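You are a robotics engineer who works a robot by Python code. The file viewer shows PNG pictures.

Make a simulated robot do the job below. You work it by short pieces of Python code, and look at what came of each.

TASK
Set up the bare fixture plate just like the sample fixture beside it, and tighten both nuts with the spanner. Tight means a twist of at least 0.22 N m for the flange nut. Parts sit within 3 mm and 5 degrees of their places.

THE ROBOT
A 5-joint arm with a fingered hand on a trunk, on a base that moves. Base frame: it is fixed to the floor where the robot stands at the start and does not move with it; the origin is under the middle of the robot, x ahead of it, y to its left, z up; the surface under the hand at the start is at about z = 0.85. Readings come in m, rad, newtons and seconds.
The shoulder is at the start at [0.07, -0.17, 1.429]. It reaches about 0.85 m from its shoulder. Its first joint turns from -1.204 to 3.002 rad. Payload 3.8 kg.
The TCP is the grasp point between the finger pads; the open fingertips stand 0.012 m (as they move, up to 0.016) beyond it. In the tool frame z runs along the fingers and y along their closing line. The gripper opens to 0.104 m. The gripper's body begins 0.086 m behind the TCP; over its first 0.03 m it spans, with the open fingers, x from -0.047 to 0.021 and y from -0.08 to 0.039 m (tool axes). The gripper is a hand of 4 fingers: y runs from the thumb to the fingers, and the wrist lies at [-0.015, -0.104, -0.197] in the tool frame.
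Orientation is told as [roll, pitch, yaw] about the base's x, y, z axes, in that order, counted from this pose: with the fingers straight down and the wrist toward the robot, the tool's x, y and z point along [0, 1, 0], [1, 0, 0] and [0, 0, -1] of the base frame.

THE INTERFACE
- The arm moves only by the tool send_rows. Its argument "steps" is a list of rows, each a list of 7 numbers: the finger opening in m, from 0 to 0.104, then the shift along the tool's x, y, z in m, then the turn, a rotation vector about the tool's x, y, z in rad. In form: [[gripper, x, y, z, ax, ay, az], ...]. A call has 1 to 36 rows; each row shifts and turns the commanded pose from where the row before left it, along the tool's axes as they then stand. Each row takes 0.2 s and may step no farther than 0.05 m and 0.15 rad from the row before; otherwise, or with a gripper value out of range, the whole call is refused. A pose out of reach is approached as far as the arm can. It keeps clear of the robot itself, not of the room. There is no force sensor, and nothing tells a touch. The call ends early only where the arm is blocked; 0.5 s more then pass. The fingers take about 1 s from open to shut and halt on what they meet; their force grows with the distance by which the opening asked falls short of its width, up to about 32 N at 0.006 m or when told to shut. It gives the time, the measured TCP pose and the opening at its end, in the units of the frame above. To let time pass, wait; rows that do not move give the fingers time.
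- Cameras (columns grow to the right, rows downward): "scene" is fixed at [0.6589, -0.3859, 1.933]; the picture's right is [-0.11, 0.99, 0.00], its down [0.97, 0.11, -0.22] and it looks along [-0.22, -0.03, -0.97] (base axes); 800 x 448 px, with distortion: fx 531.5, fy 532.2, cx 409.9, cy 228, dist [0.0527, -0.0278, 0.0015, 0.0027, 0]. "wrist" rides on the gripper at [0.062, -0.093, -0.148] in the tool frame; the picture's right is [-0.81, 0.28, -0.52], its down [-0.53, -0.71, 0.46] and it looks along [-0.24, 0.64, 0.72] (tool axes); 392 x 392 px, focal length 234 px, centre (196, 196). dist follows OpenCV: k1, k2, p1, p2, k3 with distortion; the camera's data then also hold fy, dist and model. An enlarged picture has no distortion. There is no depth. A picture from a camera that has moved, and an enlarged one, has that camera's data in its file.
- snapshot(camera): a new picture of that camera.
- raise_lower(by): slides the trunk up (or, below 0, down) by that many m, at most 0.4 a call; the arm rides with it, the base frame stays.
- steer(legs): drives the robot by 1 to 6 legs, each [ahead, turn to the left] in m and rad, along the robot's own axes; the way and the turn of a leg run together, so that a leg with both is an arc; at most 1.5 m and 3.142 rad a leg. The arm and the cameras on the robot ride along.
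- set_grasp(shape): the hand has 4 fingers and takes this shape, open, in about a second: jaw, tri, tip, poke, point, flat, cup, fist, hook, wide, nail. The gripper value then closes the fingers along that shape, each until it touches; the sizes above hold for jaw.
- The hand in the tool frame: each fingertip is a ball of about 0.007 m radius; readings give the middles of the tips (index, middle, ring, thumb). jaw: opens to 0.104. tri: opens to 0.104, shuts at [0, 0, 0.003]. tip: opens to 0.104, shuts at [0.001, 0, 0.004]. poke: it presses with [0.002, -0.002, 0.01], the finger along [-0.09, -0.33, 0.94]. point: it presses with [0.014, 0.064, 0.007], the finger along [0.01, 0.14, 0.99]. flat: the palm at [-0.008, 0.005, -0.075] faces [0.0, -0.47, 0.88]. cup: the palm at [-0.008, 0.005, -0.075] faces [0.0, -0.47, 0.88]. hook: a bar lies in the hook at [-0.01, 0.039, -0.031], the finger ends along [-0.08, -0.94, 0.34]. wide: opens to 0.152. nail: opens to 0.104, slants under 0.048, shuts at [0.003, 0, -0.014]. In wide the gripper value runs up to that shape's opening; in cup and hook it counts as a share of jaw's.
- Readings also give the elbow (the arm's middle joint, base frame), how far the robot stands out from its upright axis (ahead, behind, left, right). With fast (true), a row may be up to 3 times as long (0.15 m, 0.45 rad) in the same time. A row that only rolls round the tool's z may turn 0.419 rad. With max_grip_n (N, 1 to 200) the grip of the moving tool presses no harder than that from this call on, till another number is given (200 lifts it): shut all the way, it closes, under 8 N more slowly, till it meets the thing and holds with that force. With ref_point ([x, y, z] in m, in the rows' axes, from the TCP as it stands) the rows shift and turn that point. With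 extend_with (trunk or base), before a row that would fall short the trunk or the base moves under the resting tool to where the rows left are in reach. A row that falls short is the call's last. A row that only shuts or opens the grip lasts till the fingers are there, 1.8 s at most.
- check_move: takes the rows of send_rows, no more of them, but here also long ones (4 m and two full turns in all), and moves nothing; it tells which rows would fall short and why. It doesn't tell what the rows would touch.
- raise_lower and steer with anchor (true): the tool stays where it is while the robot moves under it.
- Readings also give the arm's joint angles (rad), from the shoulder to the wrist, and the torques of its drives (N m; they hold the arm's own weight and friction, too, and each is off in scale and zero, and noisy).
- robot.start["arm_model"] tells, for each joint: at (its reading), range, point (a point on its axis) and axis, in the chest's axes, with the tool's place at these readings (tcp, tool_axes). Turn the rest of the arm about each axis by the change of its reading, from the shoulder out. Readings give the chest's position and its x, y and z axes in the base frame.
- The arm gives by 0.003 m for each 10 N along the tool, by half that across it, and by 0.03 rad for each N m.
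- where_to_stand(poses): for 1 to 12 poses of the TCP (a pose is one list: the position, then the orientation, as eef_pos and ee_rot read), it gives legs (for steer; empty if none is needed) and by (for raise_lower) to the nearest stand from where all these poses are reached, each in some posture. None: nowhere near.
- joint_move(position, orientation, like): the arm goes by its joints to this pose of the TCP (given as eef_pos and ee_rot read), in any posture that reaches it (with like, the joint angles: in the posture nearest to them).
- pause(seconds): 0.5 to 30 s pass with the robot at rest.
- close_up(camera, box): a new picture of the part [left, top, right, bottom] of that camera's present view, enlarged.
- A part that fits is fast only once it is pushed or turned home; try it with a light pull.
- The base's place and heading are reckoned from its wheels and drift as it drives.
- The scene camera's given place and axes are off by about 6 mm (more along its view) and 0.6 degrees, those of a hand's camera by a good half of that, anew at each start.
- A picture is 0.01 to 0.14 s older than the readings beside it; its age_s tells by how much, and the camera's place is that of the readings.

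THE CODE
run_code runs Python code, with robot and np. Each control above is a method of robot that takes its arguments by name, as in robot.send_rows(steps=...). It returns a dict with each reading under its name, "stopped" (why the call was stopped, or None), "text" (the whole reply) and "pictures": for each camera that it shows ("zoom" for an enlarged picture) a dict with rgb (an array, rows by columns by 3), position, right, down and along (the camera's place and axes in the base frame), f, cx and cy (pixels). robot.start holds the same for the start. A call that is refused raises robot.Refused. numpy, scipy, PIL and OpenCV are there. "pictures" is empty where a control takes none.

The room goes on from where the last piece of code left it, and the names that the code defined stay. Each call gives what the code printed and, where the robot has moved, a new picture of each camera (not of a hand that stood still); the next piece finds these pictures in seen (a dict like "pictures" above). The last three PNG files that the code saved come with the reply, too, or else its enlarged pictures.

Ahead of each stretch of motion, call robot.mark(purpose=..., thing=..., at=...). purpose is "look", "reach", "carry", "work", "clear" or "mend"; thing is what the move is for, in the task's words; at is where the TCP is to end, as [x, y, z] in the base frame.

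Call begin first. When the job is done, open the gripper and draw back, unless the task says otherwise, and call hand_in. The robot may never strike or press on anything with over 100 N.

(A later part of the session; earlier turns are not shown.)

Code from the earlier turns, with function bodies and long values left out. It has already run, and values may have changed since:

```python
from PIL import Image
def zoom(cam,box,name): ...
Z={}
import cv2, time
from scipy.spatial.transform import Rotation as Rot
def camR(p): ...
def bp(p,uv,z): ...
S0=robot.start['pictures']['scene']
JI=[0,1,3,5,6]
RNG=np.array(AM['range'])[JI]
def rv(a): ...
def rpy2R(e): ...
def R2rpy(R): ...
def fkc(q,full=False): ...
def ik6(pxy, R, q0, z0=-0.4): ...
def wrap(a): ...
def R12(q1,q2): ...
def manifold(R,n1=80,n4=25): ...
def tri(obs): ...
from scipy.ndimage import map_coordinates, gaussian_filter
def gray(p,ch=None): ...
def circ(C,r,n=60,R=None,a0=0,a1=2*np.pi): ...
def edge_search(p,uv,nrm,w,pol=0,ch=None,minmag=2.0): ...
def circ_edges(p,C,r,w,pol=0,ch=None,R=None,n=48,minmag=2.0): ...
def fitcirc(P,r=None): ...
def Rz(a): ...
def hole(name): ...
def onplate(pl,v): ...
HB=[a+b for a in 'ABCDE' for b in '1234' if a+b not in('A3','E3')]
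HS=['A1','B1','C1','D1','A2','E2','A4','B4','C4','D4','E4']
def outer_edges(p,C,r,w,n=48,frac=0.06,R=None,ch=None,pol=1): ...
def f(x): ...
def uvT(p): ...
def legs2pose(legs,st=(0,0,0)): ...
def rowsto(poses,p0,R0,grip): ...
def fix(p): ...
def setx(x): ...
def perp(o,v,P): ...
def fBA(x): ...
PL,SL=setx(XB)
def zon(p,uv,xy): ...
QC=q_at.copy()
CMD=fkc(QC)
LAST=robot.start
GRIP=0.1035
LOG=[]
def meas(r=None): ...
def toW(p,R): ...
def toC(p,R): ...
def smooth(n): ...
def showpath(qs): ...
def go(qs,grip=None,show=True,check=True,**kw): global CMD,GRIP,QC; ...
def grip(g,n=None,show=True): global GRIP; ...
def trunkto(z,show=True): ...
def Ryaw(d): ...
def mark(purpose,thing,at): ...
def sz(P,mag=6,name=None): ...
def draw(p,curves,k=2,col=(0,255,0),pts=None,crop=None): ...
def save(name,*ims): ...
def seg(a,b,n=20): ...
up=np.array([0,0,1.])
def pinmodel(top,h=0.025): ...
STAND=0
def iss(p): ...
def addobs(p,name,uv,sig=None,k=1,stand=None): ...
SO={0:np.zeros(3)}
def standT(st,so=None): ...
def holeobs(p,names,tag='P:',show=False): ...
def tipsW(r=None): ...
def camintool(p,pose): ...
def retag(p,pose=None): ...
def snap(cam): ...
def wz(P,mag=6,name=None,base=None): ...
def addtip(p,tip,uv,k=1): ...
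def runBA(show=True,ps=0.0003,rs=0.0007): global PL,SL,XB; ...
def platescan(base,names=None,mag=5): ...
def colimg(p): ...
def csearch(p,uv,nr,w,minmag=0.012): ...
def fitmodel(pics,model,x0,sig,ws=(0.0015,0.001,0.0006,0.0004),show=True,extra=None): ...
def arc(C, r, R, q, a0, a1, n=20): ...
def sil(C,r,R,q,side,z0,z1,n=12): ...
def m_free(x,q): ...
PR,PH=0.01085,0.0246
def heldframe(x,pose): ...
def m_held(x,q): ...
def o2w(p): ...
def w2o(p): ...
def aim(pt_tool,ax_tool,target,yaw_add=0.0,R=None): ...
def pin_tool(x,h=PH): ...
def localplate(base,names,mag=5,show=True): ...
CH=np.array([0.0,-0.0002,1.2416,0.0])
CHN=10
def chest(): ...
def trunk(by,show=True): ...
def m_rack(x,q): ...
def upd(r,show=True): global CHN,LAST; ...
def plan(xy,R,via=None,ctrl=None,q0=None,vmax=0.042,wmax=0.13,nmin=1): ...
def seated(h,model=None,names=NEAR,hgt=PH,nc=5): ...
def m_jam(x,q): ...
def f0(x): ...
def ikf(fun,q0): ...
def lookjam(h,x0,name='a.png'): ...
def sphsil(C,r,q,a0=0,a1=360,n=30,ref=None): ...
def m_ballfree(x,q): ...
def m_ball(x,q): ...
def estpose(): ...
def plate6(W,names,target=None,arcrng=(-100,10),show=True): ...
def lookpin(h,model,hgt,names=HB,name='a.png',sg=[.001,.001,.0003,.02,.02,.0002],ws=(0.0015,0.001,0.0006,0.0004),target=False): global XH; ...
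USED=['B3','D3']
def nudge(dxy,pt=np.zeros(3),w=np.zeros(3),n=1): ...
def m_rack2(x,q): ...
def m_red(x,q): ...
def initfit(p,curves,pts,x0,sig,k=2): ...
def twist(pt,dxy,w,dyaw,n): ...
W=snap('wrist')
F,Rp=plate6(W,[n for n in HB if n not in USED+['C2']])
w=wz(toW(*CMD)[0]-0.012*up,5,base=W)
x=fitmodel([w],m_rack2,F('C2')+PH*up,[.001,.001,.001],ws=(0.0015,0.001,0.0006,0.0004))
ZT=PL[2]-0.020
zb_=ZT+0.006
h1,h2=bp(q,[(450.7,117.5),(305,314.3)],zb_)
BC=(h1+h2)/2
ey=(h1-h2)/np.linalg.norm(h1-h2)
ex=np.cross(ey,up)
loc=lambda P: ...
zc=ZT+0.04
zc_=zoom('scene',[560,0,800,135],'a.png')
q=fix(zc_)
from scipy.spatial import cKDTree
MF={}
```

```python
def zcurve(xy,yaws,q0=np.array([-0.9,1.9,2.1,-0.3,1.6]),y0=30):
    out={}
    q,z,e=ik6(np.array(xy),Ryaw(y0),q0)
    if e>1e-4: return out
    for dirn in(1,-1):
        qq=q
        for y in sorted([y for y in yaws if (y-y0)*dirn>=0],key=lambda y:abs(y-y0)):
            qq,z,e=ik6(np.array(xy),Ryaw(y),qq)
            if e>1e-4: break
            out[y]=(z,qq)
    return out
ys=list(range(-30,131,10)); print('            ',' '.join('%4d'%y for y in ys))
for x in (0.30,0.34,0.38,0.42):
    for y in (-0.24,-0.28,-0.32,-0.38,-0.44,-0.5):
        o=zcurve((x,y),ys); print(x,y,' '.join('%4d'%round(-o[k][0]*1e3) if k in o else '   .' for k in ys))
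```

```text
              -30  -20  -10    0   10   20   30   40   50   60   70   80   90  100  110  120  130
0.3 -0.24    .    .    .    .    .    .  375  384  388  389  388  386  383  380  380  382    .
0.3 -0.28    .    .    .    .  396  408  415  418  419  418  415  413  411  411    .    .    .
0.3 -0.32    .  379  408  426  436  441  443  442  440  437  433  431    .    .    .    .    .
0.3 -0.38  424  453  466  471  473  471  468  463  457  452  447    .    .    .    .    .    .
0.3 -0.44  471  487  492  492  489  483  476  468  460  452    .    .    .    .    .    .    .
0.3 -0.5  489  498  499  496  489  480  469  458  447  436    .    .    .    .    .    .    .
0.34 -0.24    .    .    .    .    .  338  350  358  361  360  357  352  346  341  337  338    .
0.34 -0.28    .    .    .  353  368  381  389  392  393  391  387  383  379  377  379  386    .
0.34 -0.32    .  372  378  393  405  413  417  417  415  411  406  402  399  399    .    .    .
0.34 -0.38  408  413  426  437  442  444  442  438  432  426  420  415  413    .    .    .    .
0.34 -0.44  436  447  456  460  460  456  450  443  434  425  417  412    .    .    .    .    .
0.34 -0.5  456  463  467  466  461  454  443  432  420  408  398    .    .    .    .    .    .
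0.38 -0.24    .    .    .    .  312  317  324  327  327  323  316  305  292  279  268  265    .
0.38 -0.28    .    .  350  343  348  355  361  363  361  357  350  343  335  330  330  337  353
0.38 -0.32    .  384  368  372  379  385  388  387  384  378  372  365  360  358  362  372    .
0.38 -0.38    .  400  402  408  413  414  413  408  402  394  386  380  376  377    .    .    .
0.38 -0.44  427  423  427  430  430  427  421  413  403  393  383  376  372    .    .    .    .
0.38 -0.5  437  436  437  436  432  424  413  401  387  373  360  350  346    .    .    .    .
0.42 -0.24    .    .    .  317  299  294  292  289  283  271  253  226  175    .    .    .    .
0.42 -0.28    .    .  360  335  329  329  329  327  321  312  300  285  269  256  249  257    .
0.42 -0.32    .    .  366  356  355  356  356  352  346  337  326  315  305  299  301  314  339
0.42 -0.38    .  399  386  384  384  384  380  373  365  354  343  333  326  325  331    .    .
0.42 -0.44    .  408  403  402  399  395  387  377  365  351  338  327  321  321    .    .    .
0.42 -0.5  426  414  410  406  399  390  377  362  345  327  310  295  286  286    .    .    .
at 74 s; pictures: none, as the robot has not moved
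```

```python
def xyT(u,v): return np.array([0.4003*u+0.9164*(v+0.3295),0.9164*u-0.4003*(v+0.3295)])
for n,uv in (('near right',(260,37)),('near left',(790,320))):
    P=bp(fix(S0),uv,ZT); print(n,P,uvT(P))
def room(st):
    x,y,h=st; R=Rz(h)[:2,:2]
    col=np.array([[-0.05,-0.13],[-0.05,0.13],[-0.23,-0.13],[-0.23,0.13]])@R.T+[x,y]
    vcol=max(uvT(c)[1] for c in col)
    leg=xyT(-0.68,0.05); dleg=np.linalg.norm(leg-[x,y])-0.32-0.03
    return min(-vcol-0.035,dleg)
def reach(st,xy,yawdeg,branch=None,tol=0.008):
    x,y,h=st; p=Rz(-h)[:2,:2]@(np.array(xy[:2])-[x,y]); yr=(yawdeg-np.degrees(h)+180)%360-180; k=int(round(yr/5)*5)
    if k not in MF: return None
    M,T=MF[k]; idx=T.query_ball_point(p,tol)
    if branch=='A': idx=[i for i in idx if M[i,0]<-0.3 and M[i,1]>0.9]
    if branch=='B': idx=[i for i in idx if not(M[i,0]<-0.3 and M[i,1]>0.9)]
    return M[idx[0]] if idx else None
ex=Rz(np.radians(62.84))[:,0]; BW=BC-0.0205*ex; BWP=onplate(PL,[0.0205,0,0]); PY=np.degrees(PL[3])
CL1=np.array([0.3072,-0.5191]); CL2=np.array([0.2796,-0.5834]); E3=onplate(PL,hole('E3')); A3=onplate(PL,hole('A3'))
N1=bp(fix(Z['n1']),(417,243),ZT+0.009); N2=bp(fix(Z['n2']),(425,223),ZT+0.009); print(N1,N2)
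stands=[(*xyT(u,v),np.radians(h)) for u in np.arange(-0.6,0.31,0.03) for v in np.arange(-0.45,-0.02,0.025) for h in range(-40,81,5)]
stands=[s_ for s_ in stands if room(s_)>0]; print(len(stands))
def feas(xy,yaw,br=None): return np.array([reach(s_,xy,yaw,br) is not None for s_ in stands])
F={}
F['bpA']=feas(BW,62.8);F['bqA']=feas(BWP,PY+180);F['bpB']=feas(BW,-117.2);F['bqB']=feas(BWP,PY)
for n,c in(('c1',CL1),('c2',CL2)):
    for y in(0,90,180,-90): F[n,y]=feas(c,PY+y)
for n,c in(('E',E3),('A',A3)):
    for y in(0,90,180,-90): F[n,y]=feas(c,PY+y)
SA=np.array([np.r_[uvT(s_),np.degrees(s_[2])] for s_ in stands])
def rep(name,m):
    if m.sum(): print(name,m.sum(),'min',SA[m].min(0).round(2),'max',SA[m].max(0).round(2),'mean',SA[m].mean(0).round(2))
    else: print(name,0)
for k in F: rep(k,F[k])
rep('bracket A',F['bpA']&F['bqA']); rep('bracket B',F['bpB']&F['bqB'])
for c in('c1','c2'):
    for y in(0,90,180,-90):
        n=lambda a:(a+90)%360-90
        rep((c,'E',y),F[c,y]&F['E',n(y+90)]); rep((c,'A',y),F[c,y]&F['A',n(y-90)])
```

```text
near right [ 0.0163 -0.802   0.8498] [-0.7285  0.0065]
near left [0.5098 0.3378 0.8498] [0.5136 0.0025]
[ 0.6573 -0.8234  0.8588] [ 0.769  -0.5261  0.8588]
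10343
bpA 804 min [ -0.6  -0.3 -20. ] max [ 0.03 -0.02 75.  ] mean [-0.29 -0.17 22.29]
bqA 168 min [ -0.6   -0.43 -30.  ] max [ 0.3  -0.12 80.  ] mean [-0.38 -0.27 48.3 ]
bpB 506 min [ -0.6   -0.32 -25.  ] max [ 0.27 -0.02 65.  ] mean [-0.11 -0.18 12.67]
bqB 1829 min [ -0.6   -0.45 -40.  ] max [ 0.3  -0.02 80.  ] mean [-0.   -0.31 22.16]
('c1', 0) 2871 min [ -0.6   -0.45 -40.  ] max [ 0.3  -0.02 80.  ] mean [ 0.   -0.3   2.18]
('c1', 90) 1964 min [ -0.6   -0.45 -40.  ] max [ 0.27 -0.02 80.  ] mean [-0.24 -0.33 16.11]
('c1', 180) 75 min [ -0.6   -0.45 -40.  ] max [ 0.3  -0.02 45.  ] mean [-0.12 -0.26 -3.67]
('c1', -90) 590 min [ -0.6   -0.45 -40.  ] max [ 0.3  -0.02 50.  ] mean [  0.1   -0.24 -14.21]
('c2', 0) 3035 min [ -0.6   -0.45 -40.  ] max [ 0.3  -0.02 80.  ] mean [-0.03 -0.29 -0.61]
('c2', 90) 1778 min [ -0.6   -0.45 -40.  ] max [ 0.18 -0.02 80.  ] mean [-0.28 -0.33 12.74]
('c2', 180) 58 min [ -0.6   -0.38 -40.  ] max [ 0.3  -0.02 35.  ] mean [  0.11  -0.15 -27.67]
('c2', -90) 660 min [ -0.6   -0.45 -40.  ] max [ 0.3  -0.02 45.  ] mean [  0.06  -0.24 -15.48]
('E', 0) 2127 min [ -0.6   -0.45 -40.  ] max [ 0.3  -0.02 80.  ] mean [ 0.01 -0.31 14.76]
('E', 90) 2742 min [ -0.6   -0.45 -40.  ] max [ 0.3  -0.02 80.  ] mean [-0.16 -0.32 27.02]
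('E', 180) 139 min [ -0.6   -0.45 -35.  ] max [ 0.3  -0.12 75.  ] mean [-0.4  -0.3  41.37]
('E', -90) 343 min [ -0.6   -0.45 -40.  ] max [ 0.3  -0.02 65.  ] mean [ 0.12 -0.26  0.71]
('A', 0) 1405 min [ -0.6   -0.45 -35.  ] max [ 0.3  -0.02 80.  ] mean [-0.03 -0.33 30.99]
('A', 90) 2835 min [ -0.6   -0.45 -40.  ] max [ 0.3  -0.02 80.  ] mean [-0.09 -0.32 35.69]
('A', 180) 217 min [-0.54 -0.45 30.  ] max [-0.09 -0.12 80.  ] mean [-0.34 -0.27 53.53]
('A', -90) 137 min [-0.45 -0.45 -5.  ] max [ 0.3  -0.05 65.  ] mean [ 0.07 -0.32 22.92]
bracket A 82 min [-0.57 -0.3  30.  ] max [-0.18 -0.12 75.  ] mean [-0.37 -0.22 47.68]
bracket B 97 min [ -0.54  -0.32 -25.  ] max [ 0.21 -0.02 65.  ] mean [-0.12 -0.26 25.62]
('c1', 'E', 0) 1239 min [ -0.6   -0.45 -40.  ] max [ 0.3  -0.02 80.  ] mean [-0.06 -0.32 11.11]
('c1', 'A', 0) 61 min [ 0.03 -0.45 -5.  ] max [ 0.3  -0.07 25.  ] mean [ 0.22 -0.32  8.77]
('c1', 'E', 90) 96 min [ -0.6   -0.45 -30.  ] max [ 0.21 -0.2  70.  ] mean [-0.46 -0.32 47.5 ]
('c1', 'A', 90) 182 min [ -0.6   -0.45 -25.  ] max [ 0.24 -0.22 80.  ] mean [-0.15 -0.41 31.37]
('c1', 'E', 180) 3 min [  0.3   -0.17 -40.  ] max [  0.3   -0.02 -25.  ] mean [  0.3   -0.12 -31.67]
('c1', 'A', 180) 13 min [  0.24  -0.22 -40.  ] max [  0.3   -0.05 -25.  ] mean [  0.28  -0.13 -32.69]
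('c1', 'E', -90) 350 min [ -0.36  -0.45 -40.  ] max [ 0.3  -0.02 30.  ] mean [  0.16  -0.27 -18.07]
('c1', 'A', -90) 0
('c2', 'E', 0) 1091 min [ -0.6   -0.45 -40.  ] max [ 0.3  -0.02 80.  ] mean [-0.04 -0.32  8.89]
('c2', 'A', 0) 55 min [ 0.   -0.45  0.  ] max [ 0.3  -0.05 30.  ] mean [ 0.19 -0.27 12.18]
('c2', 'E', 90) 66 min [-0.6  -0.45 30.  ] max [-0.33 -0.22 60.  ] mean [-0.45 -0.33 44.7 ]
('c2', 'A', 90) 145 min [ -0.51  -0.45 -15.  ] max [ 0.12 -0.25 65.  ] mean [-0.18 -0.41 36.83]
('c2', 'E', 180) 6 min [  0.27  -0.12 -35.  ] max [  0.3   -0.02 -25.  ] mean [  0.3   -0.07 -30.  ]
('c2', 'A', 180) 13 min [  0.24  -0.15 -40.  ] max [  0.27  -0.02 -25.  ] mean [  0.25  -0.08 -33.85]
('c2', 'E', -90) 297 min [ -0.24  -0.45 -40.  ] max [ 0.3  -0.02 20.  ] mean [  0.15  -0.3  -17.56]
('c2', 'A', -90) 0
at 74 s; pictures: none, as the robot has not moved
```

```python
n=lambda a:(a+90)%360-90
cE={c:np.any([F[c,y]&F['E',n(y+90)] for y in(90,-90)],0) for c in('c1','c2')}
cA={c:np.any([F[c,y]&F['A',n(y-90)] for y in(90,-90)],0) for c in('c1','c2')}
cEl={c:np.any([F[c,y]&F['E',n(y+90)] for y in(0,180)],0) for c in('c1','c2')}
bA=F['bpA']&F['bqA']; bB=F['bpB']&F['bqB']
for nm,b in(('A',bA),('B',bB)):
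    for c in('c1','c2'):
        rep((nm,c,'E'),b&cE[c]); rep((nm,c,'A'),b&cA[c]); rep((nm,c,'E len'),b&cEl[c])
rep('both',cE['c1']&cA['c2']); rep('both',cE['c2']&cA['c1']); rep('both len',cEl['c2']&cA['c1'])
print(SA[bA].round(2).tolist())
def feasany(xy,br='A',yaws=range(-40,70,10)): return np.array([any(reach(s_,xy,np.degrees(s_[2])+y,br) is not None for y in yaws) for s_ in stands])
F['n1']=feasany(N1);F['n2']=feasany(N2)
def flat(xy): return np.array([(lambda p:0.29<p[0]<0.40 and -0.34<p[1]<-0.245)(Rz(-s_[2])[:2,:2]@(xy[:2]-np.array(s_[:2]))) for s_ in stands])
F['fE']=flat(E3);F['fA']=flat(A3)
for a in('n1','n2'):
    rep(a,F[a])
    for b in('fE','fA'): rep((a,b),F[a]&F[b])
rep('bA fE',bA&F['fE']); rep('bA fA',bA&F['fA'])
```

```text
('A', 'c1', 'E') 6 min [-0.48 -0.27 45.  ] max [-0.39 -0.2  55.  ] mean [-0.45 -0.24 50.83]
('A', 'c1', 'A') 0
('A', 'c1', 'E len') 17 min [-0.54 -0.3  40.  ] max [-0.36 -0.25 75.  ] mean [-0.47 -0.27 57.94]
('A', 'c2', 'E') 0
('A', 'c2', 'A') 0
('A', 'c2', 'E len') 3 min [-0.54 -0.3  60.  ] max [-0.51 -0.27 65.  ] mean [-0.53 -0.28 63.33]
('B', 'c1', 'E') 0
('B', 'c1', 'A') 0
('B', 'c1', 'E len') 5 min [-0.51 -0.32 60.  ] max [-0.45 -0.32 65.  ] mean [-0.47 -0.32 62.  ]
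('B', 'c2', 'E') 0
('B', 'c2', 'A') 0
('B', 'c2', 'E len') 1 min [-0.51 -0.32 60.  ] max [-0.51 -0.32 60.  ] mean [-0.51 -0.32 60.  ]
both 3 min [  0.09  -0.35 -15.  ] max [  0.12  -0.3  -10.  ] mean [  0.1   -0.32 -11.67]
both 5 min [  0.09  -0.4  -15.  ] max [  0.12  -0.32 -10.  ] mean [  0.11  -0.37 -12.  ]
both len 62 min [ -0.45  -0.45 -25.  ] max [ 0.24 -0.22 60.  ] mean [-0.   -0.41  7.66]
[[-0.57, -0.3, 70.0], [-0.54, -0.3, 65.0], [-0.54, -0.27, 65.0], [-0.54, -0.27, 75.0], [-0.51, -0.27, 60.0], [-0.51, -0.27, 70.0], [-0.48, -0.27, 55.0], [-0.48, -0.27, 60.0], [-0.48, -0.25, 55.0], [-0.48, -0.25, 60.0], [-0.48, -0.25, 65.0], [-0.45, -0.27, 50.0], [-0.45, -0.27, 55.0], [-0.45, -0.25, 50.0], [-0.45, -0.25, 55.0], [-0.45, -0.25, 60.0], [-0.45, -0.22, 55.0], [-0.45, -0.22, 60.0], [-0.45, -0.22, 65.0], [-0.42, -0.27, 50.0], [-0.42, -0.25, 50.0], [-0.42, -0.25, 55.0], [-0.42, -0.22, 50.0], [-0.42, -0.22, 55.0], [-0.42, -0.2, 50.0], [-0.42, -0.2, 55.0], [-0.39, -0.27, 45.0], [-0.39, -0.27, 50.0], [-0.39, -0.25, 45.0], [-0.39, -0.25, 50.0], [-0.39, -0.22, 45.0], [-0.39, -0.22, 50.0], [-0.39, -0.22, 55.0], [-0.39, -0.2, 45.0], [-0.39, -0.2, 50.0], [-0.39, -0.2, 55.0], [-0.39, -0.17, 50.0], [-0.39, -0.17, 55.0], [-0.39, -0.15, 50.0], [-0.36, -0.27, 40.0], [-0.36, -0.27, 45.0], [-0.36, -0.25, 45.0], [-0.36, -0.22, 45.0], [-0.36, -0.22, 50.0], [-0.36, -0.2, 45.0], [-0.36, -0.2, 50.0], [-0.36, -0.17, 45.0], [-0.36, -0.17, 50.0], [-0.36, -0.15, 45.0], [-0.36, -0.15, 50.0], [-0.33, -0.27, 40.0], [-0.33, -0.25, 40.0], [-0.33, -0.25, 45.0], [-0.33, -0.22, 40.0], [-0.33, -0.22, 45.0], [-0.33, -0.2, 40.0], [-0.33, -0.2, 45.0], [-0.33, -0.17, 40.0], [-0.33, -0.17, 45.0], [-0.33, -0.15, 45.0], [-0.33, -0.15, 50.0], [-0.3, -0.25, 35.0], [-0.3, -0.25, 40.0], [-0.3, -0.22, 40.0], [-0.3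, -0.2, 40.0], [-0.3, -0.17, 40.0], [-0.3, -0.15, 40.0], [-0.3, -0.15, 45.0], [-0.27, -0.25, 35.0], [-0.27, -0.22, 35.0], [-0.27, -0.2, 35.0], [-0.27, -0.17, 35.0], [-0.27, -0.17, 40.0], [-0.27, -0.15, 40.0], [-0.24, -0.2, 35.0], [-0.24, -0.17, 35.0], [-0.24, -0.15, 35.0], [-0.24, -0.12, 35.0], [-0.21, -0.22, 30.0], [-0.21, -0.2, 30.0], [-0.21, -0.12, 35.0], [-0.18, -0.12, 30.0]]
n1 918 min [ -0.54  -0.27 -25.  ] max [ 0.12 -0.02 55.  ] mean [-0.22 -0.15 13.4 ]
('n1', 'fE') 64 min [-0.45 -0.27 15.  ] max [-0.15 -0.15 55.  ] mean [-0.33 -0.22 38.59]
('n1', 'fA') 3 min [-0.3 -0.2 45. ] max [-0.24 -0.17 50.  ] mean [-0.27 -0.18 46.67]
n2 1635 min [ -0.48  -0.3  -25.  ] max [ 0.3  -0.02 75.  ] mean [-0.05 -0.17 24.06]
('n2', 'fE') 102 min [-0.45 -0.27 -5.  ] max [ 0.06 -0.15 55.  ] mean [-0.26 -0.23 30.15]
('n2', 'fA') 133 min [ -0.36  -0.27 -20.  ] max [ 0.3  -0.12 60.  ] mean [-0.1  -0.22 29.66]
bA fE 31 min [-0.42 -0.27 35.  ] max [-0.27 -0.15 55.  ] mean [-0.35 -0.21 44.19]
bA fA 0
at 74 s; pictures: none, as the robot has not moved
```

```python
qa=[ik6(np.array(xy),Ryaw(y),np.array([-0.9,1.9,1.8,0,1.6]))[0] for xy,y in(((0.45,-0.4),0),((0.4,-0.6),30),((0.42,-0.3),60),((0.3,-0.7),10))]
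def probe(st,by=0.2):
    poses=[]
    for q in qa:
        p,R=fkc(q); poses.append([float(v) for v in np.r_[Rz(st[2])@p+[st[0],st[1],CH[2]+by],R2rpy(Rz(st[2])@R)]])
    r=robot.where_to_stand(poses=poses)
    return None if r.get('legs') is None else (legs2pose(r['legs']).round(3).tolist(),r['by'])
for st in [(0.075,0,0),(0.225,0,0),(0.3,-0.15,0),(0.375,-0.15,0),(0.45,-0.15,0),(-0.075,-0.375,45),(0,-0.375,45),(0.075,-0.375,45),(0,-0.45,45),(0,-0.525,45),(-0.075,-0.525,45),(0,-0.6,0),(0,-0.225,45)]:
    s_=(st[0],st[1],np.radians(st[2])); t=time.time(); print(st,uvT(s_).round(3),round(room(s_),3),probe(s_),round(time.time()-t,1))
```

```text
(0.075, 0, 0) [ 0.03  -0.261] 0.22 None 0.9
(0.225, 0, 0) [ 0.09  -0.123] 0.082 None 0.7
(0.3, -0.15, 0) [-0.017  0.005] -0.047 None 0.5
(0.375, -0.15, 0) [0.013 0.074] -0.115 None 0.4
(0.45, -0.15, 0) [0.043 0.143] -0.184 None 0.4
(-0.075, -0.375, 45) [-0.374 -0.248] 0.077 None 0.7
(0, -0.375, 45) [-0.344 -0.179] 0.042 None 0.5
(0.075, -0.375, 45) [-0.314 -0.111] -0.027 None 0.4
(0, -0.45, 45) [-0.412 -0.149] -0.016 None 0.8
(0, -0.525, 45) [-0.481 -0.119] -0.089 None 0.4
(-0.075, -0.525, 45) [-0.511 -0.188] -0.058 None 0.5
(0, -0.6, 0) [-0.55  -0.089] -0.159 None 0.9
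(0, -0.225, 45) [-0.206 -0.239] 0.102 None 0.9
at 74 s; pictures: scene, wrist
```

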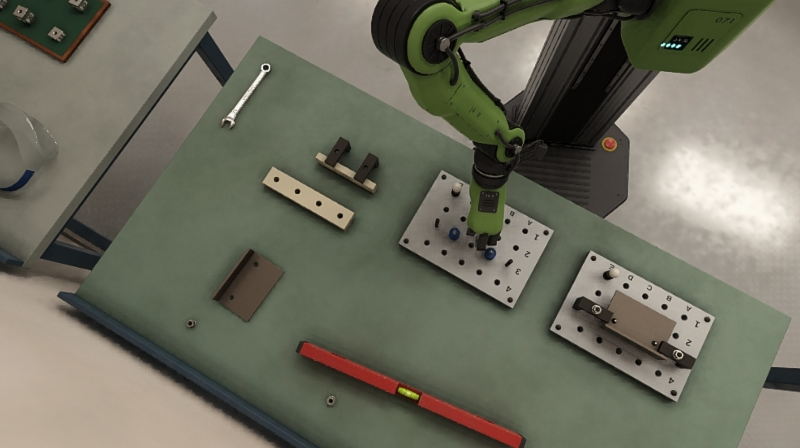

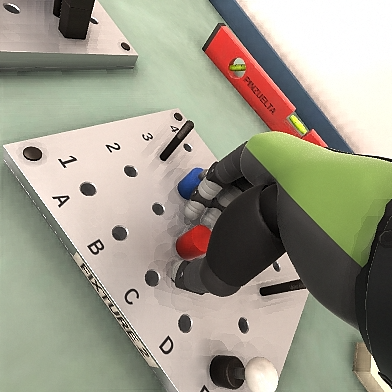

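```python
res=[]
rng=np.random.default_rng(1)
for i in range(90):
    u=rng.uniform(-0.9,0.0); v=rng.uniform(0.45,0.85); P=xyT(u,v)
    r=robot.where_to_stand(poses=[[float(P[0]),float(P[1]),1.0,0,0,float(rng.uniform(-0.8,1.2))]])
    if r.get('legs'):
        s_=legs2pose(r['legs']); R=Rz(s_[2])[:2,:2]; col=np.array([[-0.05,-0.127],[-0.05,0.127],[-0.165,-0.127],[-0.165,0.127]])@R.T+s_[:2]
        res.append(np.r_[uvT(s_),np.degrees(s_[2]),max(uvT(c)[1] for c in col),np.linalg.norm(xyT(-0.68,0.05)-s_[:2]),r['by']])
res=np.array(res); print(len(res)); print(res[np.argsort(-res[:,3])].round(3)[:25]); print(res[np.argsort(res[:,4])].round(3)[:10])
Image.fromarray(np.zeros((8,8,3),np.uint8)).save('a.png')
```

```text
42
[[  0.15    0.014 -15.011  -0.016   0.831  -0.1  ]
 [  0.052  -0.025   0.     -0.02    0.735   0.1  ]
 [ -0.284  -0.042   0.     -0.037   0.407   0.1  ]
 [ -0.314  -0.111  29.966  -0.038   0.4     0.1  ]
 [ -0.185  -0.003 -30.023  -0.039   0.498   0.   ]
 [ -0.382  -0.08   15.011  -0.04    0.325   0.1  ]
 [ -0.382  -0.08   15.011  -0.04    0.325  -0.1  ]
 [ -0.353  -0.012 -15.011  -0.043   0.333   0.   ]
 [ -0.353  -0.012 -15.011  -0.043   0.333   0.1  ]
 [  0.12   -0.055   0.     -0.05    0.807   0.   ]
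 [  0.052  -0.025 -14.954  -0.055   0.735  -0.1  ]
 [ -0.047  -0.063   0.     -0.058   0.643   0.   ]
 [ -0.116  -0.033 -14.954  -0.064   0.57    0.2  ]
 [ -0.116  -0.033 -14.954  -0.064   0.57   -0.1  ]
 [ -0.116  -0.033 -14.954  -0.064   0.57    0.1  ]
 [ -0.215  -0.072   0.     -0.067   0.481   0.1  ]
 [ -0.215  -0.072   0.     -0.067   0.481   0.2  ]
 [ -0.215  -0.072   0.     -0.067   0.481   0.1  ]
 [ -0.215  -0.072   0.     -0.067   0.481   0.   ]
 [ -0.314  -0.111  14.954  -0.071   0.4     0.   ]
 [ -0.284  -0.042 -14.954  -0.072   0.407   0.   ]
 [ -0.382  -0.08    0.     -0.075   0.325   0.   ]
 [ -0.412  -0.149  29.966  -0.077   0.334   0.   ]
 [ -0.284  -0.042 -29.966  -0.077   0.407  -0.1  ]
 [  0.022  -0.093   0.     -0.088   0.716   0.2  ]]
[[ -0.382  -0.08   15.011  -0.04    0.325   0.1  ]
 [ -0.382  -0.08   15.011  -0.04    0.325  -0.1  ]
 [ -0.382  -0.08    0.     -0.075   0.325   0.   ]
 [ -0.353  -0.012 -15.011  -0.043   0.333   0.   ]
 [ -0.353  -0.012 -15.011  -0.043   0.333   0.1  ]
 [ -0.412  -0.149  29.966  -0.077   0.334   0.   ]
 [ -0.412  -0.149   0.     -0.144   0.334   0.1  ]
 [ -0.412  -0.149  15.011  -0.109   0.334   0.1  ]
 [ -0.442  -0.218  15.011  -0.178   0.358   0.   ]
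 [ -0.314  -0.111  14.954  -0.071   0.4     0.   ]]
at 74 s; pictures: scene, wrist, a.png
```

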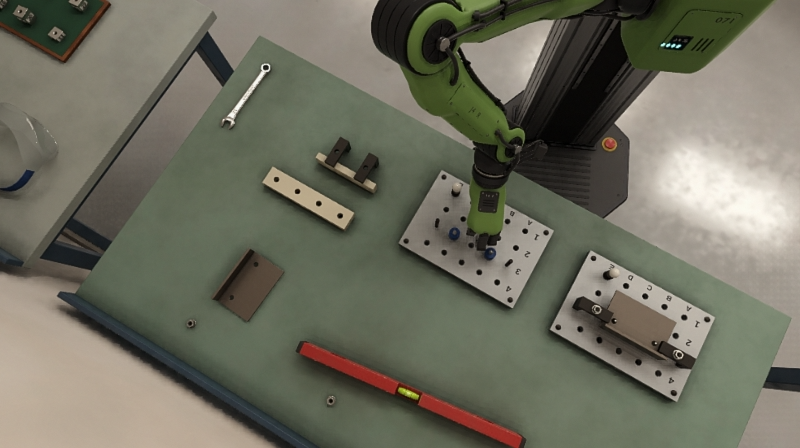

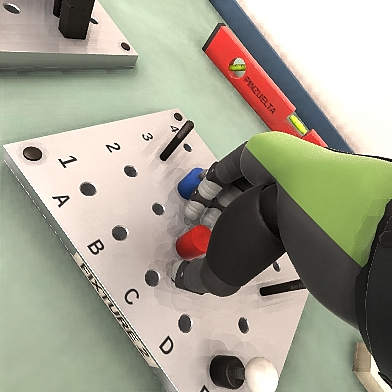

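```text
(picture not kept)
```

```python
def hexang(p,pts,z,off=(0,0)):
    P=bp(fix(p),np.array(pts)+off,z); c=P.mean(0); a=np.arctan2(*(P-c)[:,1::-1].T); m=np.angle(np.exp(6j*a).mean())/6
    return c,np.degrees(m),np.linalg.norm(P-c,axis=1).mean()
print(hexang(Z['n1'],[(222,191),(264,216),(260,270),(214,295),(171,271),(175,217)],ZT+0.009,(200,0)))
print(hexang(Z['n2'],[(622,168),(669,188),(675,243),(631,279),(584,259),(578,204)],ZT+0.009,(-200,0)))
def ikA(st,xy,yawdeg,tilt=(0,0)):
    p=Rz(-st[2])[:2,:2]@(np.array(xy[:2])-np.array(st[:2])); yr=yawdeg-np.degrees(st[2]); R=Ryaw(yr)@rv([np.radians(tilt[0]),np.radians(tilt[1]),0])
    best=None
    for q0 in ([-0.9,2.1,1.6,np.radians(yr)*0.8,1.9-np.radians(yr)*0.6],[-0.9,1.7,0.9,0.7,1.5]):
        q,z,e=ik6(p,R,np.array(q0))
        if best is None or e<best[2]-1e-6: best=(q,z,e)
        if e<1e-6: break
    return best
def margin(q,e): return min((q-RNG[:,0]).min(),(RNG[:,1]-q).min(),q[2]-0.25)-e*30
dirc=Rz(PL[3])[:2,0]; dirA=Rz(PL[3])[:2,1]
KEY=[('bp',BW,62.8),('bq',BWP,PY+180),('c1',CL1-0.008*dirc,PY+90),('cE',E3[:2]-0.008*dirA,PY+180)]
out=[]
for u in np.arange(-0.48,-0.32,0.02):
    for v in np.arange(-0.27,-0.16,0.02):
        for h in (44,47,50,53,56):
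            st=(*xyT(u,v),np.radians(h))
            m=[margin(*ikA(st,xy,y)[::2]) for _,xy,y in KEY]
            out.append(np.r_[u,v,h,min(m),m,room(st)])
out=np.array(out); print(out[np.argsort(-out[:,3])][:20].round(3))
```

```text
(array([ 0.6574, -0.8233,  0.8588]), np.float64(7.433352821326091), np.float64(0.007328917968579176))
(array([ 0.769 , -0.5259,  0.8588]), np.float64(15.18851001568847), np.float64(0.007255014028291293))
[[-0.48  -0.17  56.     0.11   0.192  0.113  0.11   0.122 -0.053]
 [-0.48  -0.19  56.     0.092  0.195  0.149  0.119  0.092 -0.038]
 [-0.46  -0.21  53.     0.073  0.187  0.125  0.104  0.073 -0.009]
 [-0.44  -0.17  53.     0.067  0.176  0.136  0.067  0.072 -0.024]
 [-0.48  -0.21  56.     0.067  0.198  0.17   0.128  0.067 -0.022]
 [-0.46  -0.17  56.     0.066  0.19   0.178  0.097  0.066 -0.039]
 [-0.46  -0.19  53.     0.059  0.183  0.059  0.094  0.1   -0.024]
 [-0.44  -0.23  50.     0.055  0.183  0.096  0.092  0.055  0.019]
 [-0.46  -0.23  53.     0.05   0.192  0.145  0.113  0.05   0.006]
 [-0.42  -0.19  50.     0.048  0.169  0.118  0.055  0.048  0.004]
 [-0.48  -0.23  56.     0.045  0.201  0.186  0.135  0.045 -0.006]
 [-0.44  -0.19  53.     0.044  0.18   0.159  0.08   0.044 -0.011]
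 [-0.46  -0.19  56.     0.04   0.193  0.198  0.108  0.04  -0.024]
 [-0.42  -0.17  50.     0.04   0.164  0.092  0.04   0.078 -0.009]
 [-0.44  -0.25  50.     0.034  0.189  0.116  0.102  0.034  0.034]
 [-0.4   -0.19  47.     0.032  0.159  0.075  0.032  0.052  0.019]
 [-0.46  -0.25  53.     0.03   0.196  0.159  0.121  0.03   0.022]
 [-0.48  -0.25  56.     0.027  0.204  0.199  0.142  0.027  0.011]
 [-0.38  -0.21  44.     0.027  0.159  0.056  0.027  0.027  0.047]
 [-0.4   -0.21  47.     0.025  0.166  0.098  0.047  0.025  0.032]]
at 74 s; pictures: none, as the robot has not moved
```

```python
S1=(*xyT(-0.43,-0.205),np.radians(51)); print(S1,room(S1))
for nm,xy,y in KEY+[('n1',N1,37.4),('n1',N1,97.4),('n2',N2,45.2),('n2',N2,105.2),('c2',CL2-0.008*dirc,PY+90)]:
    q,z,e=ikA(S1,xy,y); print(nm,q.round(2),round(z,3),round(e,4),round(margin(q,e),3))
for t in ((5,0),(-5,0),(0,3),(0,-3)):
    q,z,e=ikA(S1,BWP,PY+180,t); print(t,q.round(2),round(z,3),round(e,4),round(margin(q,e),3))
dx,dy=S1[0]-CH[0],S1[1]-CH[1]; h1=np.arctan2(-dy,-dx); legs=[[0,h1],[-np.hypot(dx,dy),0],[0,S1[2]-h1]]; print(legs,legs2pose(legs))
def colv(st):
    R=Rz(st[2])[:2,:2]; return max(uvT(c)[1] for c in np.array([[-0.05,-0.127],[-0.05,0.127],[-0.18,-0.127],[-0.18,0.127]])@R.T+st[:2])
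def sweep(legs,st0,extra=None):
    st=np.array(st0,float); worst=-1; dl=9; tr=[]
    for d,a in legs:
        for s_ in np.linspace(0,1,21)[1:]:
            x=legs2pose([[d*s_,a*s_]],st); worst=max(worst,colv(x)); dl=min(dl,np.linalg.norm(xyT(-0.68,0.05)-x[:2])); tr.append(x)
        st=x
    print('column v max %.3f, leg dist min %.3f, end'%(worst,dl),st[:2],np.degrees(st[2])); return np.array(tr)
tr=sweep(legs,[0,0,0])
```

```text
(np.float64(-0.05803719999999998), np.float64(-0.44388935), np.float64(0.8901179185171081)) 0.007111613646560128
bp [-0.97  1.26  0.77  0.93  1.1 ] -0.464 0.0 0.177
bq [-0.81  2.43  1.61  1.05  0.85] -0.238 0.0 0.139
c1 [-1.08  0.89  1.98 -0.2   0.66] -0.538 0.0 0.075
cE [-1.11  2.28  1.76  0.68  0.59] -0.388 0.0 0.037
n1 [-0.92  1.44  0.26  1.17  1.63] -0.306 0.0 0.012
n1 [-1.1   1.58  0.11  1.78  0.86] -0.231 0.0711 -2.273
n2 [-0.95  1.93  0.75  0.75  2.02] -0.244 0.0 0.201
n2 [-0.91  2.03  0.46  1.54  1.23] -0.14 0.0713 -1.934
c2 [-1.12  0.76  1.77  0.04  0.53] -0.577 0.0 0.036
(5, 0) [-0.91  2.47  1.64  0.88  0.82] -0.285 0.0 0.101
(-5, 0) [-0.6   2.41  1.55  1.32  0.97] -0.135 0.0015 0.112
(0, 3) [-0.81  2.46  1.57  1.12  0.89] -0.225 0.0 0.108
(0, -3) [-0.81  2.39  1.64  0.99  0.8 ] -0.249 0.0 0.171
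[[0, np.float64(1.4405700195581126)], [np.float64(-0.44750011187211075), 0], [0, np.float64(-0.5504521010410045)]] [-0.0581 -0.4437  0.8901]
column v max -0.033, leg dist min 0.357, end [-0.0581 -0.4437] 51.0
at 74 s; pictures: none, as the robot has not moved
```

```python
def route(st0,st1,bend,rev):
    d=np.array(st1[:2])-np.array(st0[:2]); L=np.linalg.norm(d); az=np.arctan2(d[1],d[0])+(np.pi if rev else 0)
    s_=L if abs(bend)<1e-6 else L*(bend/2)/np.sin(bend/2)
    legs=[[0.0,float(wrap(az-bend/2-st0[2]))],[float(-s_ if rev else s_),float(bend)],[0.0,float(wrap(st1[2]-az-bend/2))]]
    return [l for l in legs if abs(l[0])>1e-4 or abs(l[1])>0.004]
for b in(0,-0.2,-0.4,-0.6,-0.8):
    legs=route((0,0,0),S1,b,True); print(b,np.round(legs,3).tolist(),end=' '); sweep(legs,[0,0,0])
```

```text
0 [[0.0, 1.441], [-0.448, 0.0], [0.0, -0.551]] column v max -0.033, leg dist min 0.357, end [-0.058  -0.4439] 51.00000000000001
-0.2 [[0.0, 1.541], [-0.448, -0.2], [0.0, -0.451]] column v max -0.048, leg dist min 0.357, end [-0.058  -0.4439] 50.99999999999999
-0.4 [[0.0, 1.641], [-0.451, -0.4], [0.0, -0.351]] column v max -0.061, leg dist min 0.357, end [-0.058  -0.4439] 51.000000000000036
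-0.6 [[0.0, 1.741], [-0.454, -0.6], [0.0, -0.251]] column v max -0.060, leg dist min 0.357, end [-0.058  -0.4439] 51.00000000000001
-0.8 [[0.0, 1.841], [-0.46, -0.8], [0.0, -0.151]] column v max -0.051, leg dist min 0.357, end [-0.058  -0.4439] 50.99999999999997
at 74 s; pictures: none, as the robot has not moved
```

```python
def drive(legs):
    global CHN,STAND
    so=SO[STAND].copy(); r=robot.steer(legs=legs); CHN=0; CH[:2]=r['chest position'][:2]; a=r['chest axes'][0]; CH[3]=np.arctan2(a[1],a[0])
    STAND+=1; SO[STAND]=so; upd(r); print('odo',r['robot x, y, heading'],'chest',r['chest position'],CH[3]); return r
def truestand():
    R,t=standT(STAND); p=R@np.r_[CH[:2],0]+t; return np.array([p[0],p[1],CH[3]+SO[STAND][2]])
trunk(0.19)
mark('reach','angle bracket',[BW[0],BW[1],0.877])
r=drive(route((CH[0],CH[1],0),S1,-0.5,True))
```

```text
t 76.7 stop None pos [ 0.402  -0.2674  1.0787] rpy [-2.18 -0.92  2.35] open 0.0374 err mm [0.  1.4 0.6] deg [ 0.08 -0.09  0.38] chest dz -2.1 tq [ 9.78  5.73  0.98 -0.54  0.11]
t 84.7 stop None pos [ 0.4169 -0.297   1.0792] rpy [-2.18 -1.03 54.2 ] open 0.0374 err mm [-0.6  0.3  1.1] deg [ 0.21 -0.06 -0.11] chest dz -1.5 tq [ 8.81  5.5   0.87 -0.56  0.13]
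odo [-0.039, -0.4518, 0.914] chest [-0.0407, -0.4514, 1.4041] 0.9135947051428931
at 85 s; pictures: scene, wrist
```

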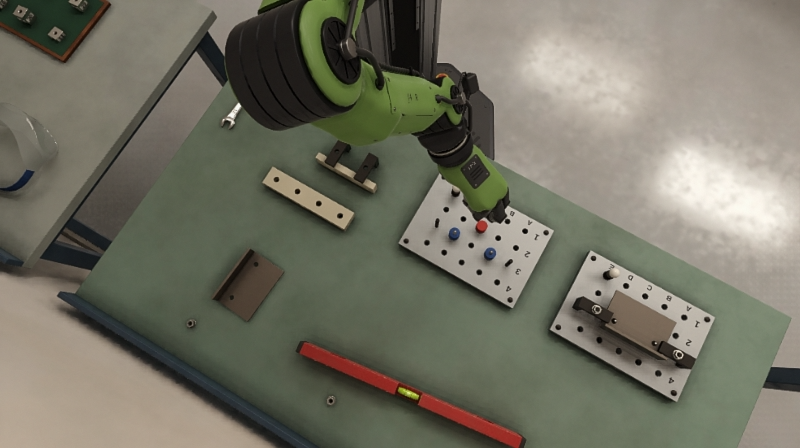

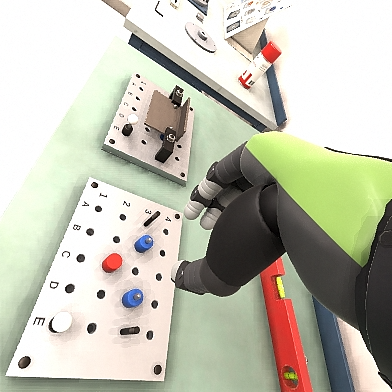

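```python
def coarse(W,names,rngxy=0.018,rngt=0.04):
    q=fix(W); g=gaussian_filter(W['rgb'].astype(float).mean(2),1.2); bg=gaussian_filter(W['rgb'].astype(float).mean(2),7); sc=np.clip(bg-g,-20,60)
    pl=np.r_[w2o(PL[:3]),PL[3]-SO[STAND][2]]; H=np.array([hole(h) for h in names]); best=(-1e9,)
    G=np.array([(a,b,0) for a in np.arange(-rngxy,rngxy+1e-6,0.001) for b in np.arange(-rngxy,rngxy+1e-6,0.001)])
    for t in np.arange(-rngt,rngt+1e-6,0.005):
        P=(pl[:3]+H@Rz(pl[3]+t).T)[None]+G[:,None]; X=(P-q['position'])@camR(q).T; uv=X[...,:2]/X[...,2:]*q['f']+196
        v=map_coordinates(sc,[uv[...,1],uv[...,0]],order=1,cval=0).sum(1); i=v.argmax()
        if v[i]>best[0]: best=(v[i],G[i],t)
    print('coarse',best); return np.r_[pl[:3]+best[1],pl[3]+best[2]]
def setSO(pl):
    a=PL[3]-pl[3]; t=PL[:3]-Rz(a)@pl[:3]; SO[STAND]=np.array([t[0],t[1],a])
def relocate(W=None,names=None,docoarse=True):
    W=W or snap('wrist'); names=names or [h for h in HB if h not in USED]
    if docoarse: setSO(coarse(W,names))
    F_,Rp=plate6(W,names); setSO(np.r_[F_('C3'),np.arctan2(Rp[1,0],Rp[0,0])])
    st=truestand(); print('SO',SO[STAND],'true stand',st[:2],np.degrees(st[2]),uvT(st)); return F_
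W=snap('wrist'); F_=relocate(W)
save('a.png',draw(W,[np.array([F_(h) for h in HB]),np.array([w2o(onplate(SL,hole(h))) for h in HS])]))
st=truestand()
for nm,xy,y in KEY+[('n1',N1,37.4),('n2',N2,45.2),('c2',CL2-0.008*dirc,PY+90)]:
    q,z,e=ikA(st,xy,y); print(nm,q.round(2),round(z,3),round(e,4),round(margin(q,e),3))
```

```text
coarse (np.float64(840.0), array([0.012, 0.005, 0.   ]), np.float64(-0.005000000000000018))
plate6 mm/mrad [ 1.35  0.33 -0.26 -0.12  0.53 32.86] ['A1', 'A2', 'A4', 'B1', 'B2', 'B4', 'C1', 'C3', 'C4', 'D1', 'D2', 'D4', 'E2', 'E4'] rms 0.15
SO [-0.0053  0.0072 -0.0279] true stand [-0.0586 -0.4429] 50.74874575049174 [-0.4293 -0.2059]
bp [-0.98  1.27  0.78  0.93  1.1 ] -0.462 0.0 0.177
bq [-0.8   2.43  1.6   1.06  0.85] -0.233 0.0 0.134
c1 [-1.08  0.9   1.99 -0.2   0.66] -0.537 0.0 0.074
cE [-1.11  2.28  1.76  0.68  0.59] -0.387 0.0 0.039
n1 [-0.92  1.45  0.26  1.17  1.63] -0.302 0.0 0.008
n2 [-0.95  1.94  0.75  0.76  2.02] -0.24 0.0 0.202
c2 [-1.12  0.77  1.77  0.04  0.53] -0.576 0.0 0.035
at 85 s; pictures: a.png
```

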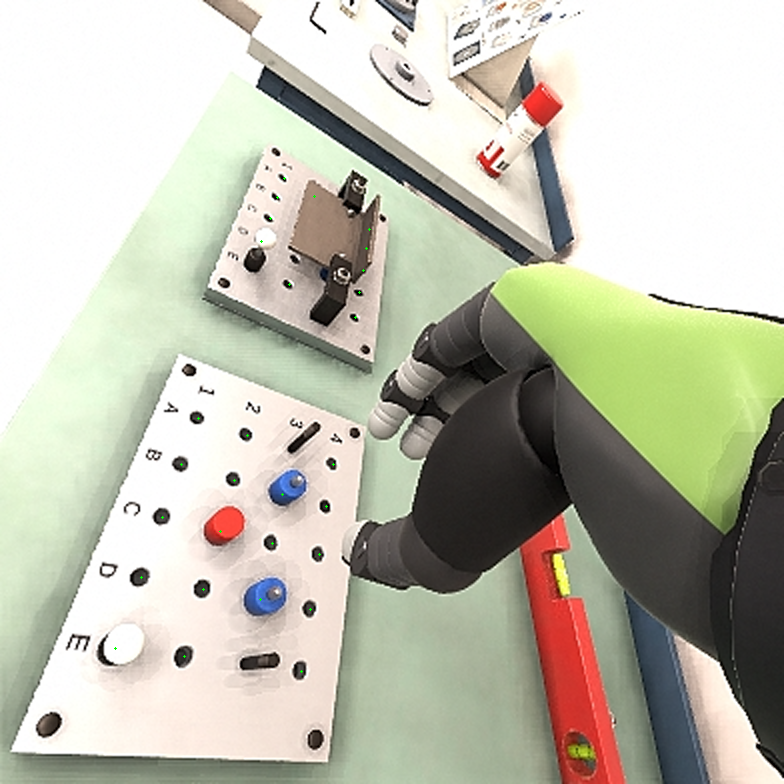

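```python
print(snap('scene')['position'])
st=truestand(); ODO=np.array([CH[0],CH[1],CH[3]]); CH[0],CH[1],CH[3]=st; SO[STAND]=np.zeros(3); CHN=1
def o2t():
    a=CH[3]-ODO[2]; R=Rz(a); return R,np.r_[CH[:2],0]-R@np.r_[ODO[:2],0]
def meas(r=None):
    r=r or LAST; R,t=o2t(); return R@np.array(r['eef_pos'])+t,R@rpy2R(r['ee_rot'])
def upd(r,show=True):
    global LAST,CHN
    if 'eef_pos' in r:
        LAST=r; c=np.array(r['chest position']); CHN+=1; a=r['chest axes'][0]
        ODO[:2]+=(c[:2]-ODO[:2])/CHN; ODO[2]+=wrap(np.arctan2(a[1],a[0])-ODO[2])/CHN
    p,R=meas(); pc,Rc=toW(*CMD); LOG.append({k:v for k,v in r.items() if k not in('pictures',)})
    if show: print('t',r.get('time'),'stop',r['stopped'],'pos',p,'rpy',np.degrees(R2rpy(R)).round(2),'open',r.get('opening'),'err mm',((p-pc)*1e3).round(1),'deg',np.degrees(Rot.from_matrix(R@Rc.T).as_rotvec()).round(2),'tq',np.array(LAST['joint torques'])[JI])
    return r
def drive(legs):
    global CHN
    st=legs2pose(legs,(CH[0],CH[1],CH[3])); r=robot.steer(legs=legs); CHN=0; CH[0],CH[1],CH[3]=st
    ODO[:2]=r['chest position'][:2]; a=r['chest axes'][0]; ODO[2]=np.arctan2(a[1],a[0]); upd(r); return r
def mystand(): return np.array([CH[0],CH[1],CH[3]])
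def setstand(pl):
    a=PL[3]-pl[3]; t=PL[:3]-Rz(a)@pl[:3]; CH[:2]=(Rz(a)@np.r_[CH[:2],0]+t)[:2]; CH[3]+=a
def relocate(names=None,docoarse=True):
    names=names or [h for h in HB if h not in USED]
    if docoarse: setstand(coarse(snap('wrist'),names))
    for i in range(2):
        F_,Rp=plate6(snap('wrist'),names); setstand(np.r_[F_('C3'),np.arctan2(Rp[1,0],Rp[0,0])])
    print('true stand',CH[:2],np.degrees(CH[3]),uvT(CH)); return F_
def coarse(W,names,rngxy=0.018,rngt=0.04):
    q=fix(W); g=gaussian_filter(W['rgb'].astype(float).mean(2),1.2); bg=gaussian_filter(W['rgb'].astype(float).mean(2),7); sc=np.clip(bg-g,-20,200)
    pl=PL.copy(); H=np.array([hole(h) for h in names]); best=(-1e9,)
    G=np.array([(a,b,0) for a in np.arange(-rngxy,rngxy+1e-6,0.001) for b in np.arange(-rngxy,rngxy+1e-6,0.001)])
    for t in np.arange(-rngt,rngt+1e-6,0.005):
        P=(pl[:3]+H@Rz(pl[3]+t).T)[None]+G[:,None]; X=(P-q['position'])@camR(q).T; uv=X[...,:2]/X[...,2:]*q['f']+196
        v=map_coordinates(sc,[uv[...,1],uv[...,0]],order=1,cval=0).sum(1); i=v.argmax()
        if v[i]>best[0]: best=(v[i],G[i],t)
    print('coarse',best); return np.r_[pl[:3]+best[1],pl[3]+best[2]]
relocate(docoarse=False)
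qs=plan(BW,Ryaw(62.84),via=[0.53,-0.52]); showpath(qs)
```

```text
[ 0.6589 -0.3859  1.933 ]
plate6 mm/mrad [ 0.01  0.   -0.29  0.16  0.65  0.13] ['A1', 'A2', 'A4', 'B1', 'B2', 'B4', 'C1', 'C3', 'C4', 'D1', 'D2', 'D4', 'E2', 'E4'] rms 0.18
plate6 mm/mrad [ 0.    0.   -0.3   0.16  0.6   0.  ] ['A1', 'A2', 'A4', 'B1', 'B2', 'B4', 'C1', 'C3', 'C4', 'D1', 'D2', 'D4', 'E2', 'E4'] rms 0.17
true stand [-0.0586 -0.4429] 50.741362700272475 [-0.4293 -0.2059]
   [ 0.411 -0.31   1.072] [-2.2 -0.8 52.9] [-0.92  2.22  2.39 -0.83  2.17]
   [ 0.422 -0.325  1.059] [-2.1 -0.8 53.3] [-0.91  2.1   2.34 -0.78  2.04]
   [ 0.438 -0.345  1.04 ] [-2.  -0.7 53.7] [-0.91  1.94  2.27 -0.7   1.88]
   [ 0.455 -0.369  1.016] [-1.9 -0.7 54.3] [-0.91  1.79  2.18 -0.6   1.72]
   [ 0.474 -0.398  0.989] [-1.8 -0.6 55. ] [-0.91  1.66  2.06 -0.47  1.58]
   [ 0.492 -0.43   0.964] [-1.6 -0.5 55.7] [-0.92  1.56  1.93 -0.33  1.47]
   [ 0.509 -0.465  0.943] [-1.4 -0.5 56.5] [-0.92  1.48  1.79 -0.18  1.39]
   [ 0.524 -0.501  0.928] [-1.2 -0.4 57.4] [-0.93  1.43  1.66 -0.03  1.32]
   [ 0.536 -0.539  0.917] [-1.1 -0.3 58.2] [-0.93  1.39  1.52  0.11  1.27]
   [ 0.545 -0.576  0.911] [-0.9 -0.3 59. ] [-0.94  1.36  1.39  0.26  1.23]
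   [ 0.552 -0.612  0.91 ] [-0.7 -0.2 59.8] [-0.95  1.33  1.27  0.39  1.2 ]
   [ 0.555 -0.646  0.912] [-0.5 -0.2 60.6] [-0.95  1.31  1.15  0.52  1.17]
   [ 0.557 -0.678  0.917] [-0.4 -0.1 61.2] [-0.96  1.3   1.05  0.63  1.15]
   [ 0.557 -0.705  0.924] [-0.2 -0.1 61.8] [-0.97  1.29  0.95  0.74  1.13]
   [ 0.555 -0.728  0.932] [-0.1 -0.  62.3] [-0.97  1.28  0.87  0.82  1.11]
   [ 0.554 -0.744  0.939] [-0.  -0.  62.6] [-0.97  1.27  0.81  0.89  1.1 ]
   [ 0.553 -0.754  0.944] [-0.   0.  62.8] [-0.98  1.27  0.77  0.93  1.1 ]
at 85 s; pictures: 813_zoom.png, 814_zoom.png, 815_zoom.png
```

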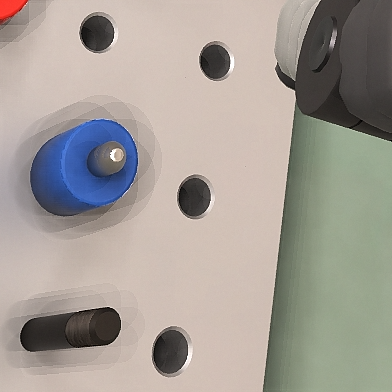

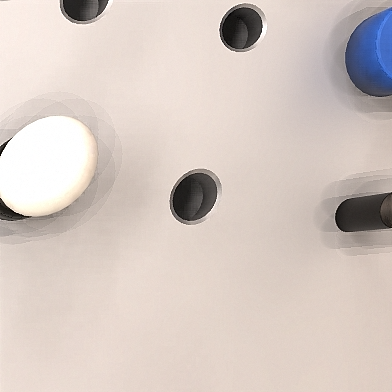

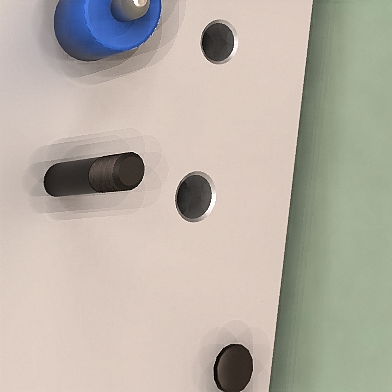

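```python
go(qs)
# bracket frame: origin between the holes on the base's top face, x toward the base's free edge
BD=dict(w0=-0.018,w1=-0.023,h=0.030,xf=0.0555,L=0.06,t=0.006,rh=0.0052)
def brk_curves(C,R,which):
    w0,w1,h,xf,L,t=[BD[k] for k in('w0','w1','h','xf','L','t')]
    T=lambda a,b,n=16:C+seg(np.array(a,float),np.array(b,float),n)[1:-1]@R.T
    d={'wo':T([w1,-L,h],[w1,L,h],40),'wi':T([w0,-L,h],[w0,L,h],40),'wb':T([w1,-L,-t],[w1,L,-t],40),'front':T([xf,-L,0],[xf,L,0],40),
       'e+':T([w0,L,0],[xf,L,0],30),'e-':T([w0,-L,0],[xf,-L,0],30),'eb+':T([w1,L,-t],[xf,L,-t],30),'eb-':T([w1,-L,-t],[xf,-L,-t],30),
       'v+':T([w1,L,-t],[w1,L,h]),'v-':T([w1,-L,-t],[w1,-L,h]),'vi+':T([w0,L,0],[w0,L,h]),'vi-':T([w0,-L,0],[w0,-L,h]),
       'h+':circ(C+R@[0,0.04,0],BD['rh'],20,R),'h-':circ(C+R@[0,-0.04,0],BD['rh'],20,R)}
    return [d[k] for k in which]
ALLB=['wo','wi','wb','front','e+','e-','eb+','v+','v-','vi+','h+','h-']
BR=Rz(np.radians(62.84)); W=snap('wrist'); wbk=wz(BC+0.01*up,2.2,base=W)
save('a.png',draw(wbk,brk_curves(BC,BR,ALLB)))
```

```text
Traceback (most recent call last):
  File "code77", line 1, in <module>
    go(qs)
    ~~^^^^
  File "code19", line 46, in go
    if c.get('would fall short'): raise Exception(c['text'])
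                                  ^^^^^^^^^^^^^^^^^^^^^^^^^^
Exception: would fall short: row 16 (row 16: the arm can't take that pose from this posture; short by 0.01 m and 0.0 rad; no clear posture reaches the last pose from here; with extend_with the robot looks for a place from which the rows are in reach)
fingertips at the last pose, as now bent (base frame): [[0.58, -0.717, 0.939], [0.596, -0.725, 0.939], [0.597, -0.761, 0.998], [0.566, -0.767, 0.94]]
at 85 s; pictures: scene, wrist
```

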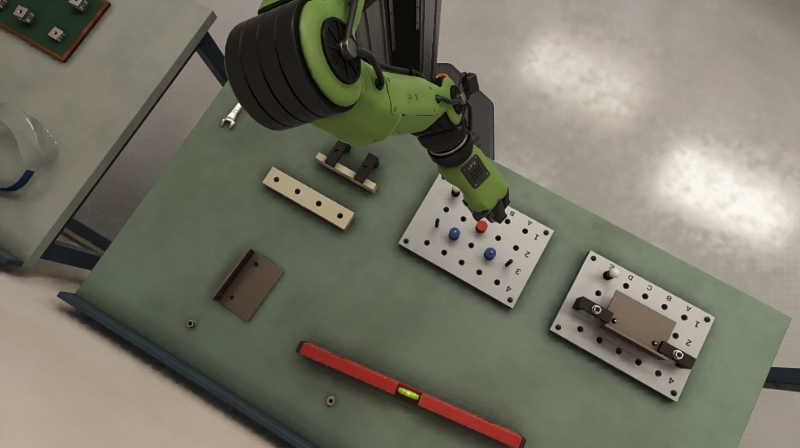

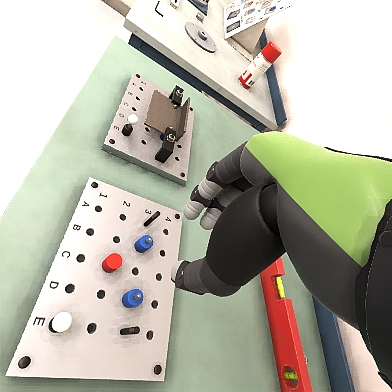

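```python
def sync(show=True):
    global CMD
    key='fingertips at the last pose, as now bent (base frame)'; ax=[]; mids=[]
    for i in range(3):
        t=[]
        for s_,L in((1,3.9),(-1,3.9)):
            row=[float(GRIP),0,0,0,0,0,0]; row[1+i]=s_*L; t.append(np.array(robot.check_move(steps=[row])[key]).mean(0))
        ax.append((t[0]-t[1])/7.8); mids.append((t[0]+t[1])/2)
    R=np.array(ax).T; u,_,vt=np.linalg.svd(R); R=u@vt; p=np.mean(mids,0)-R@np.array(LAST['fingertips']).mean(0)
    A=Rz(ODO[2]); pc=A.T@(p-np.r_[ODO[:2],CH[2]]); Rc=A.T@R
    if show: print('sync d mm',((pc-CMD[0])*1e3).round(2),'deg',np.degrees(Rot.from_matrix(Rc@CMD[1].T).as_rotvec()).round(3))
    return pc,Rc
t=time.time(); c_=sync(); print(time.time()-t)
print(np.array(LAST['joint angles'])[JI]-QC)
```

```text
Traceback (most recent call last):
  File "code78", line 13, in <module>
    t=time.time(); c_=sync(); print(time.time()-t)
                      ~~~~^^
  File "code78", line 7, in sync
    row=[float(GRIP),0,0,0,0,0,0]; row[1+i]=s_*L; t.append(np.array(robot.check_move(steps=[row])[key]).mean(0))
                                                                    ~~~~~~~~~~~~~~~~^^^^^^^^^^^^^
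Refused: 3.9 is not a number from -1.5 to 1.5
at 85 s; pictures: none, as the robot has not moved
```

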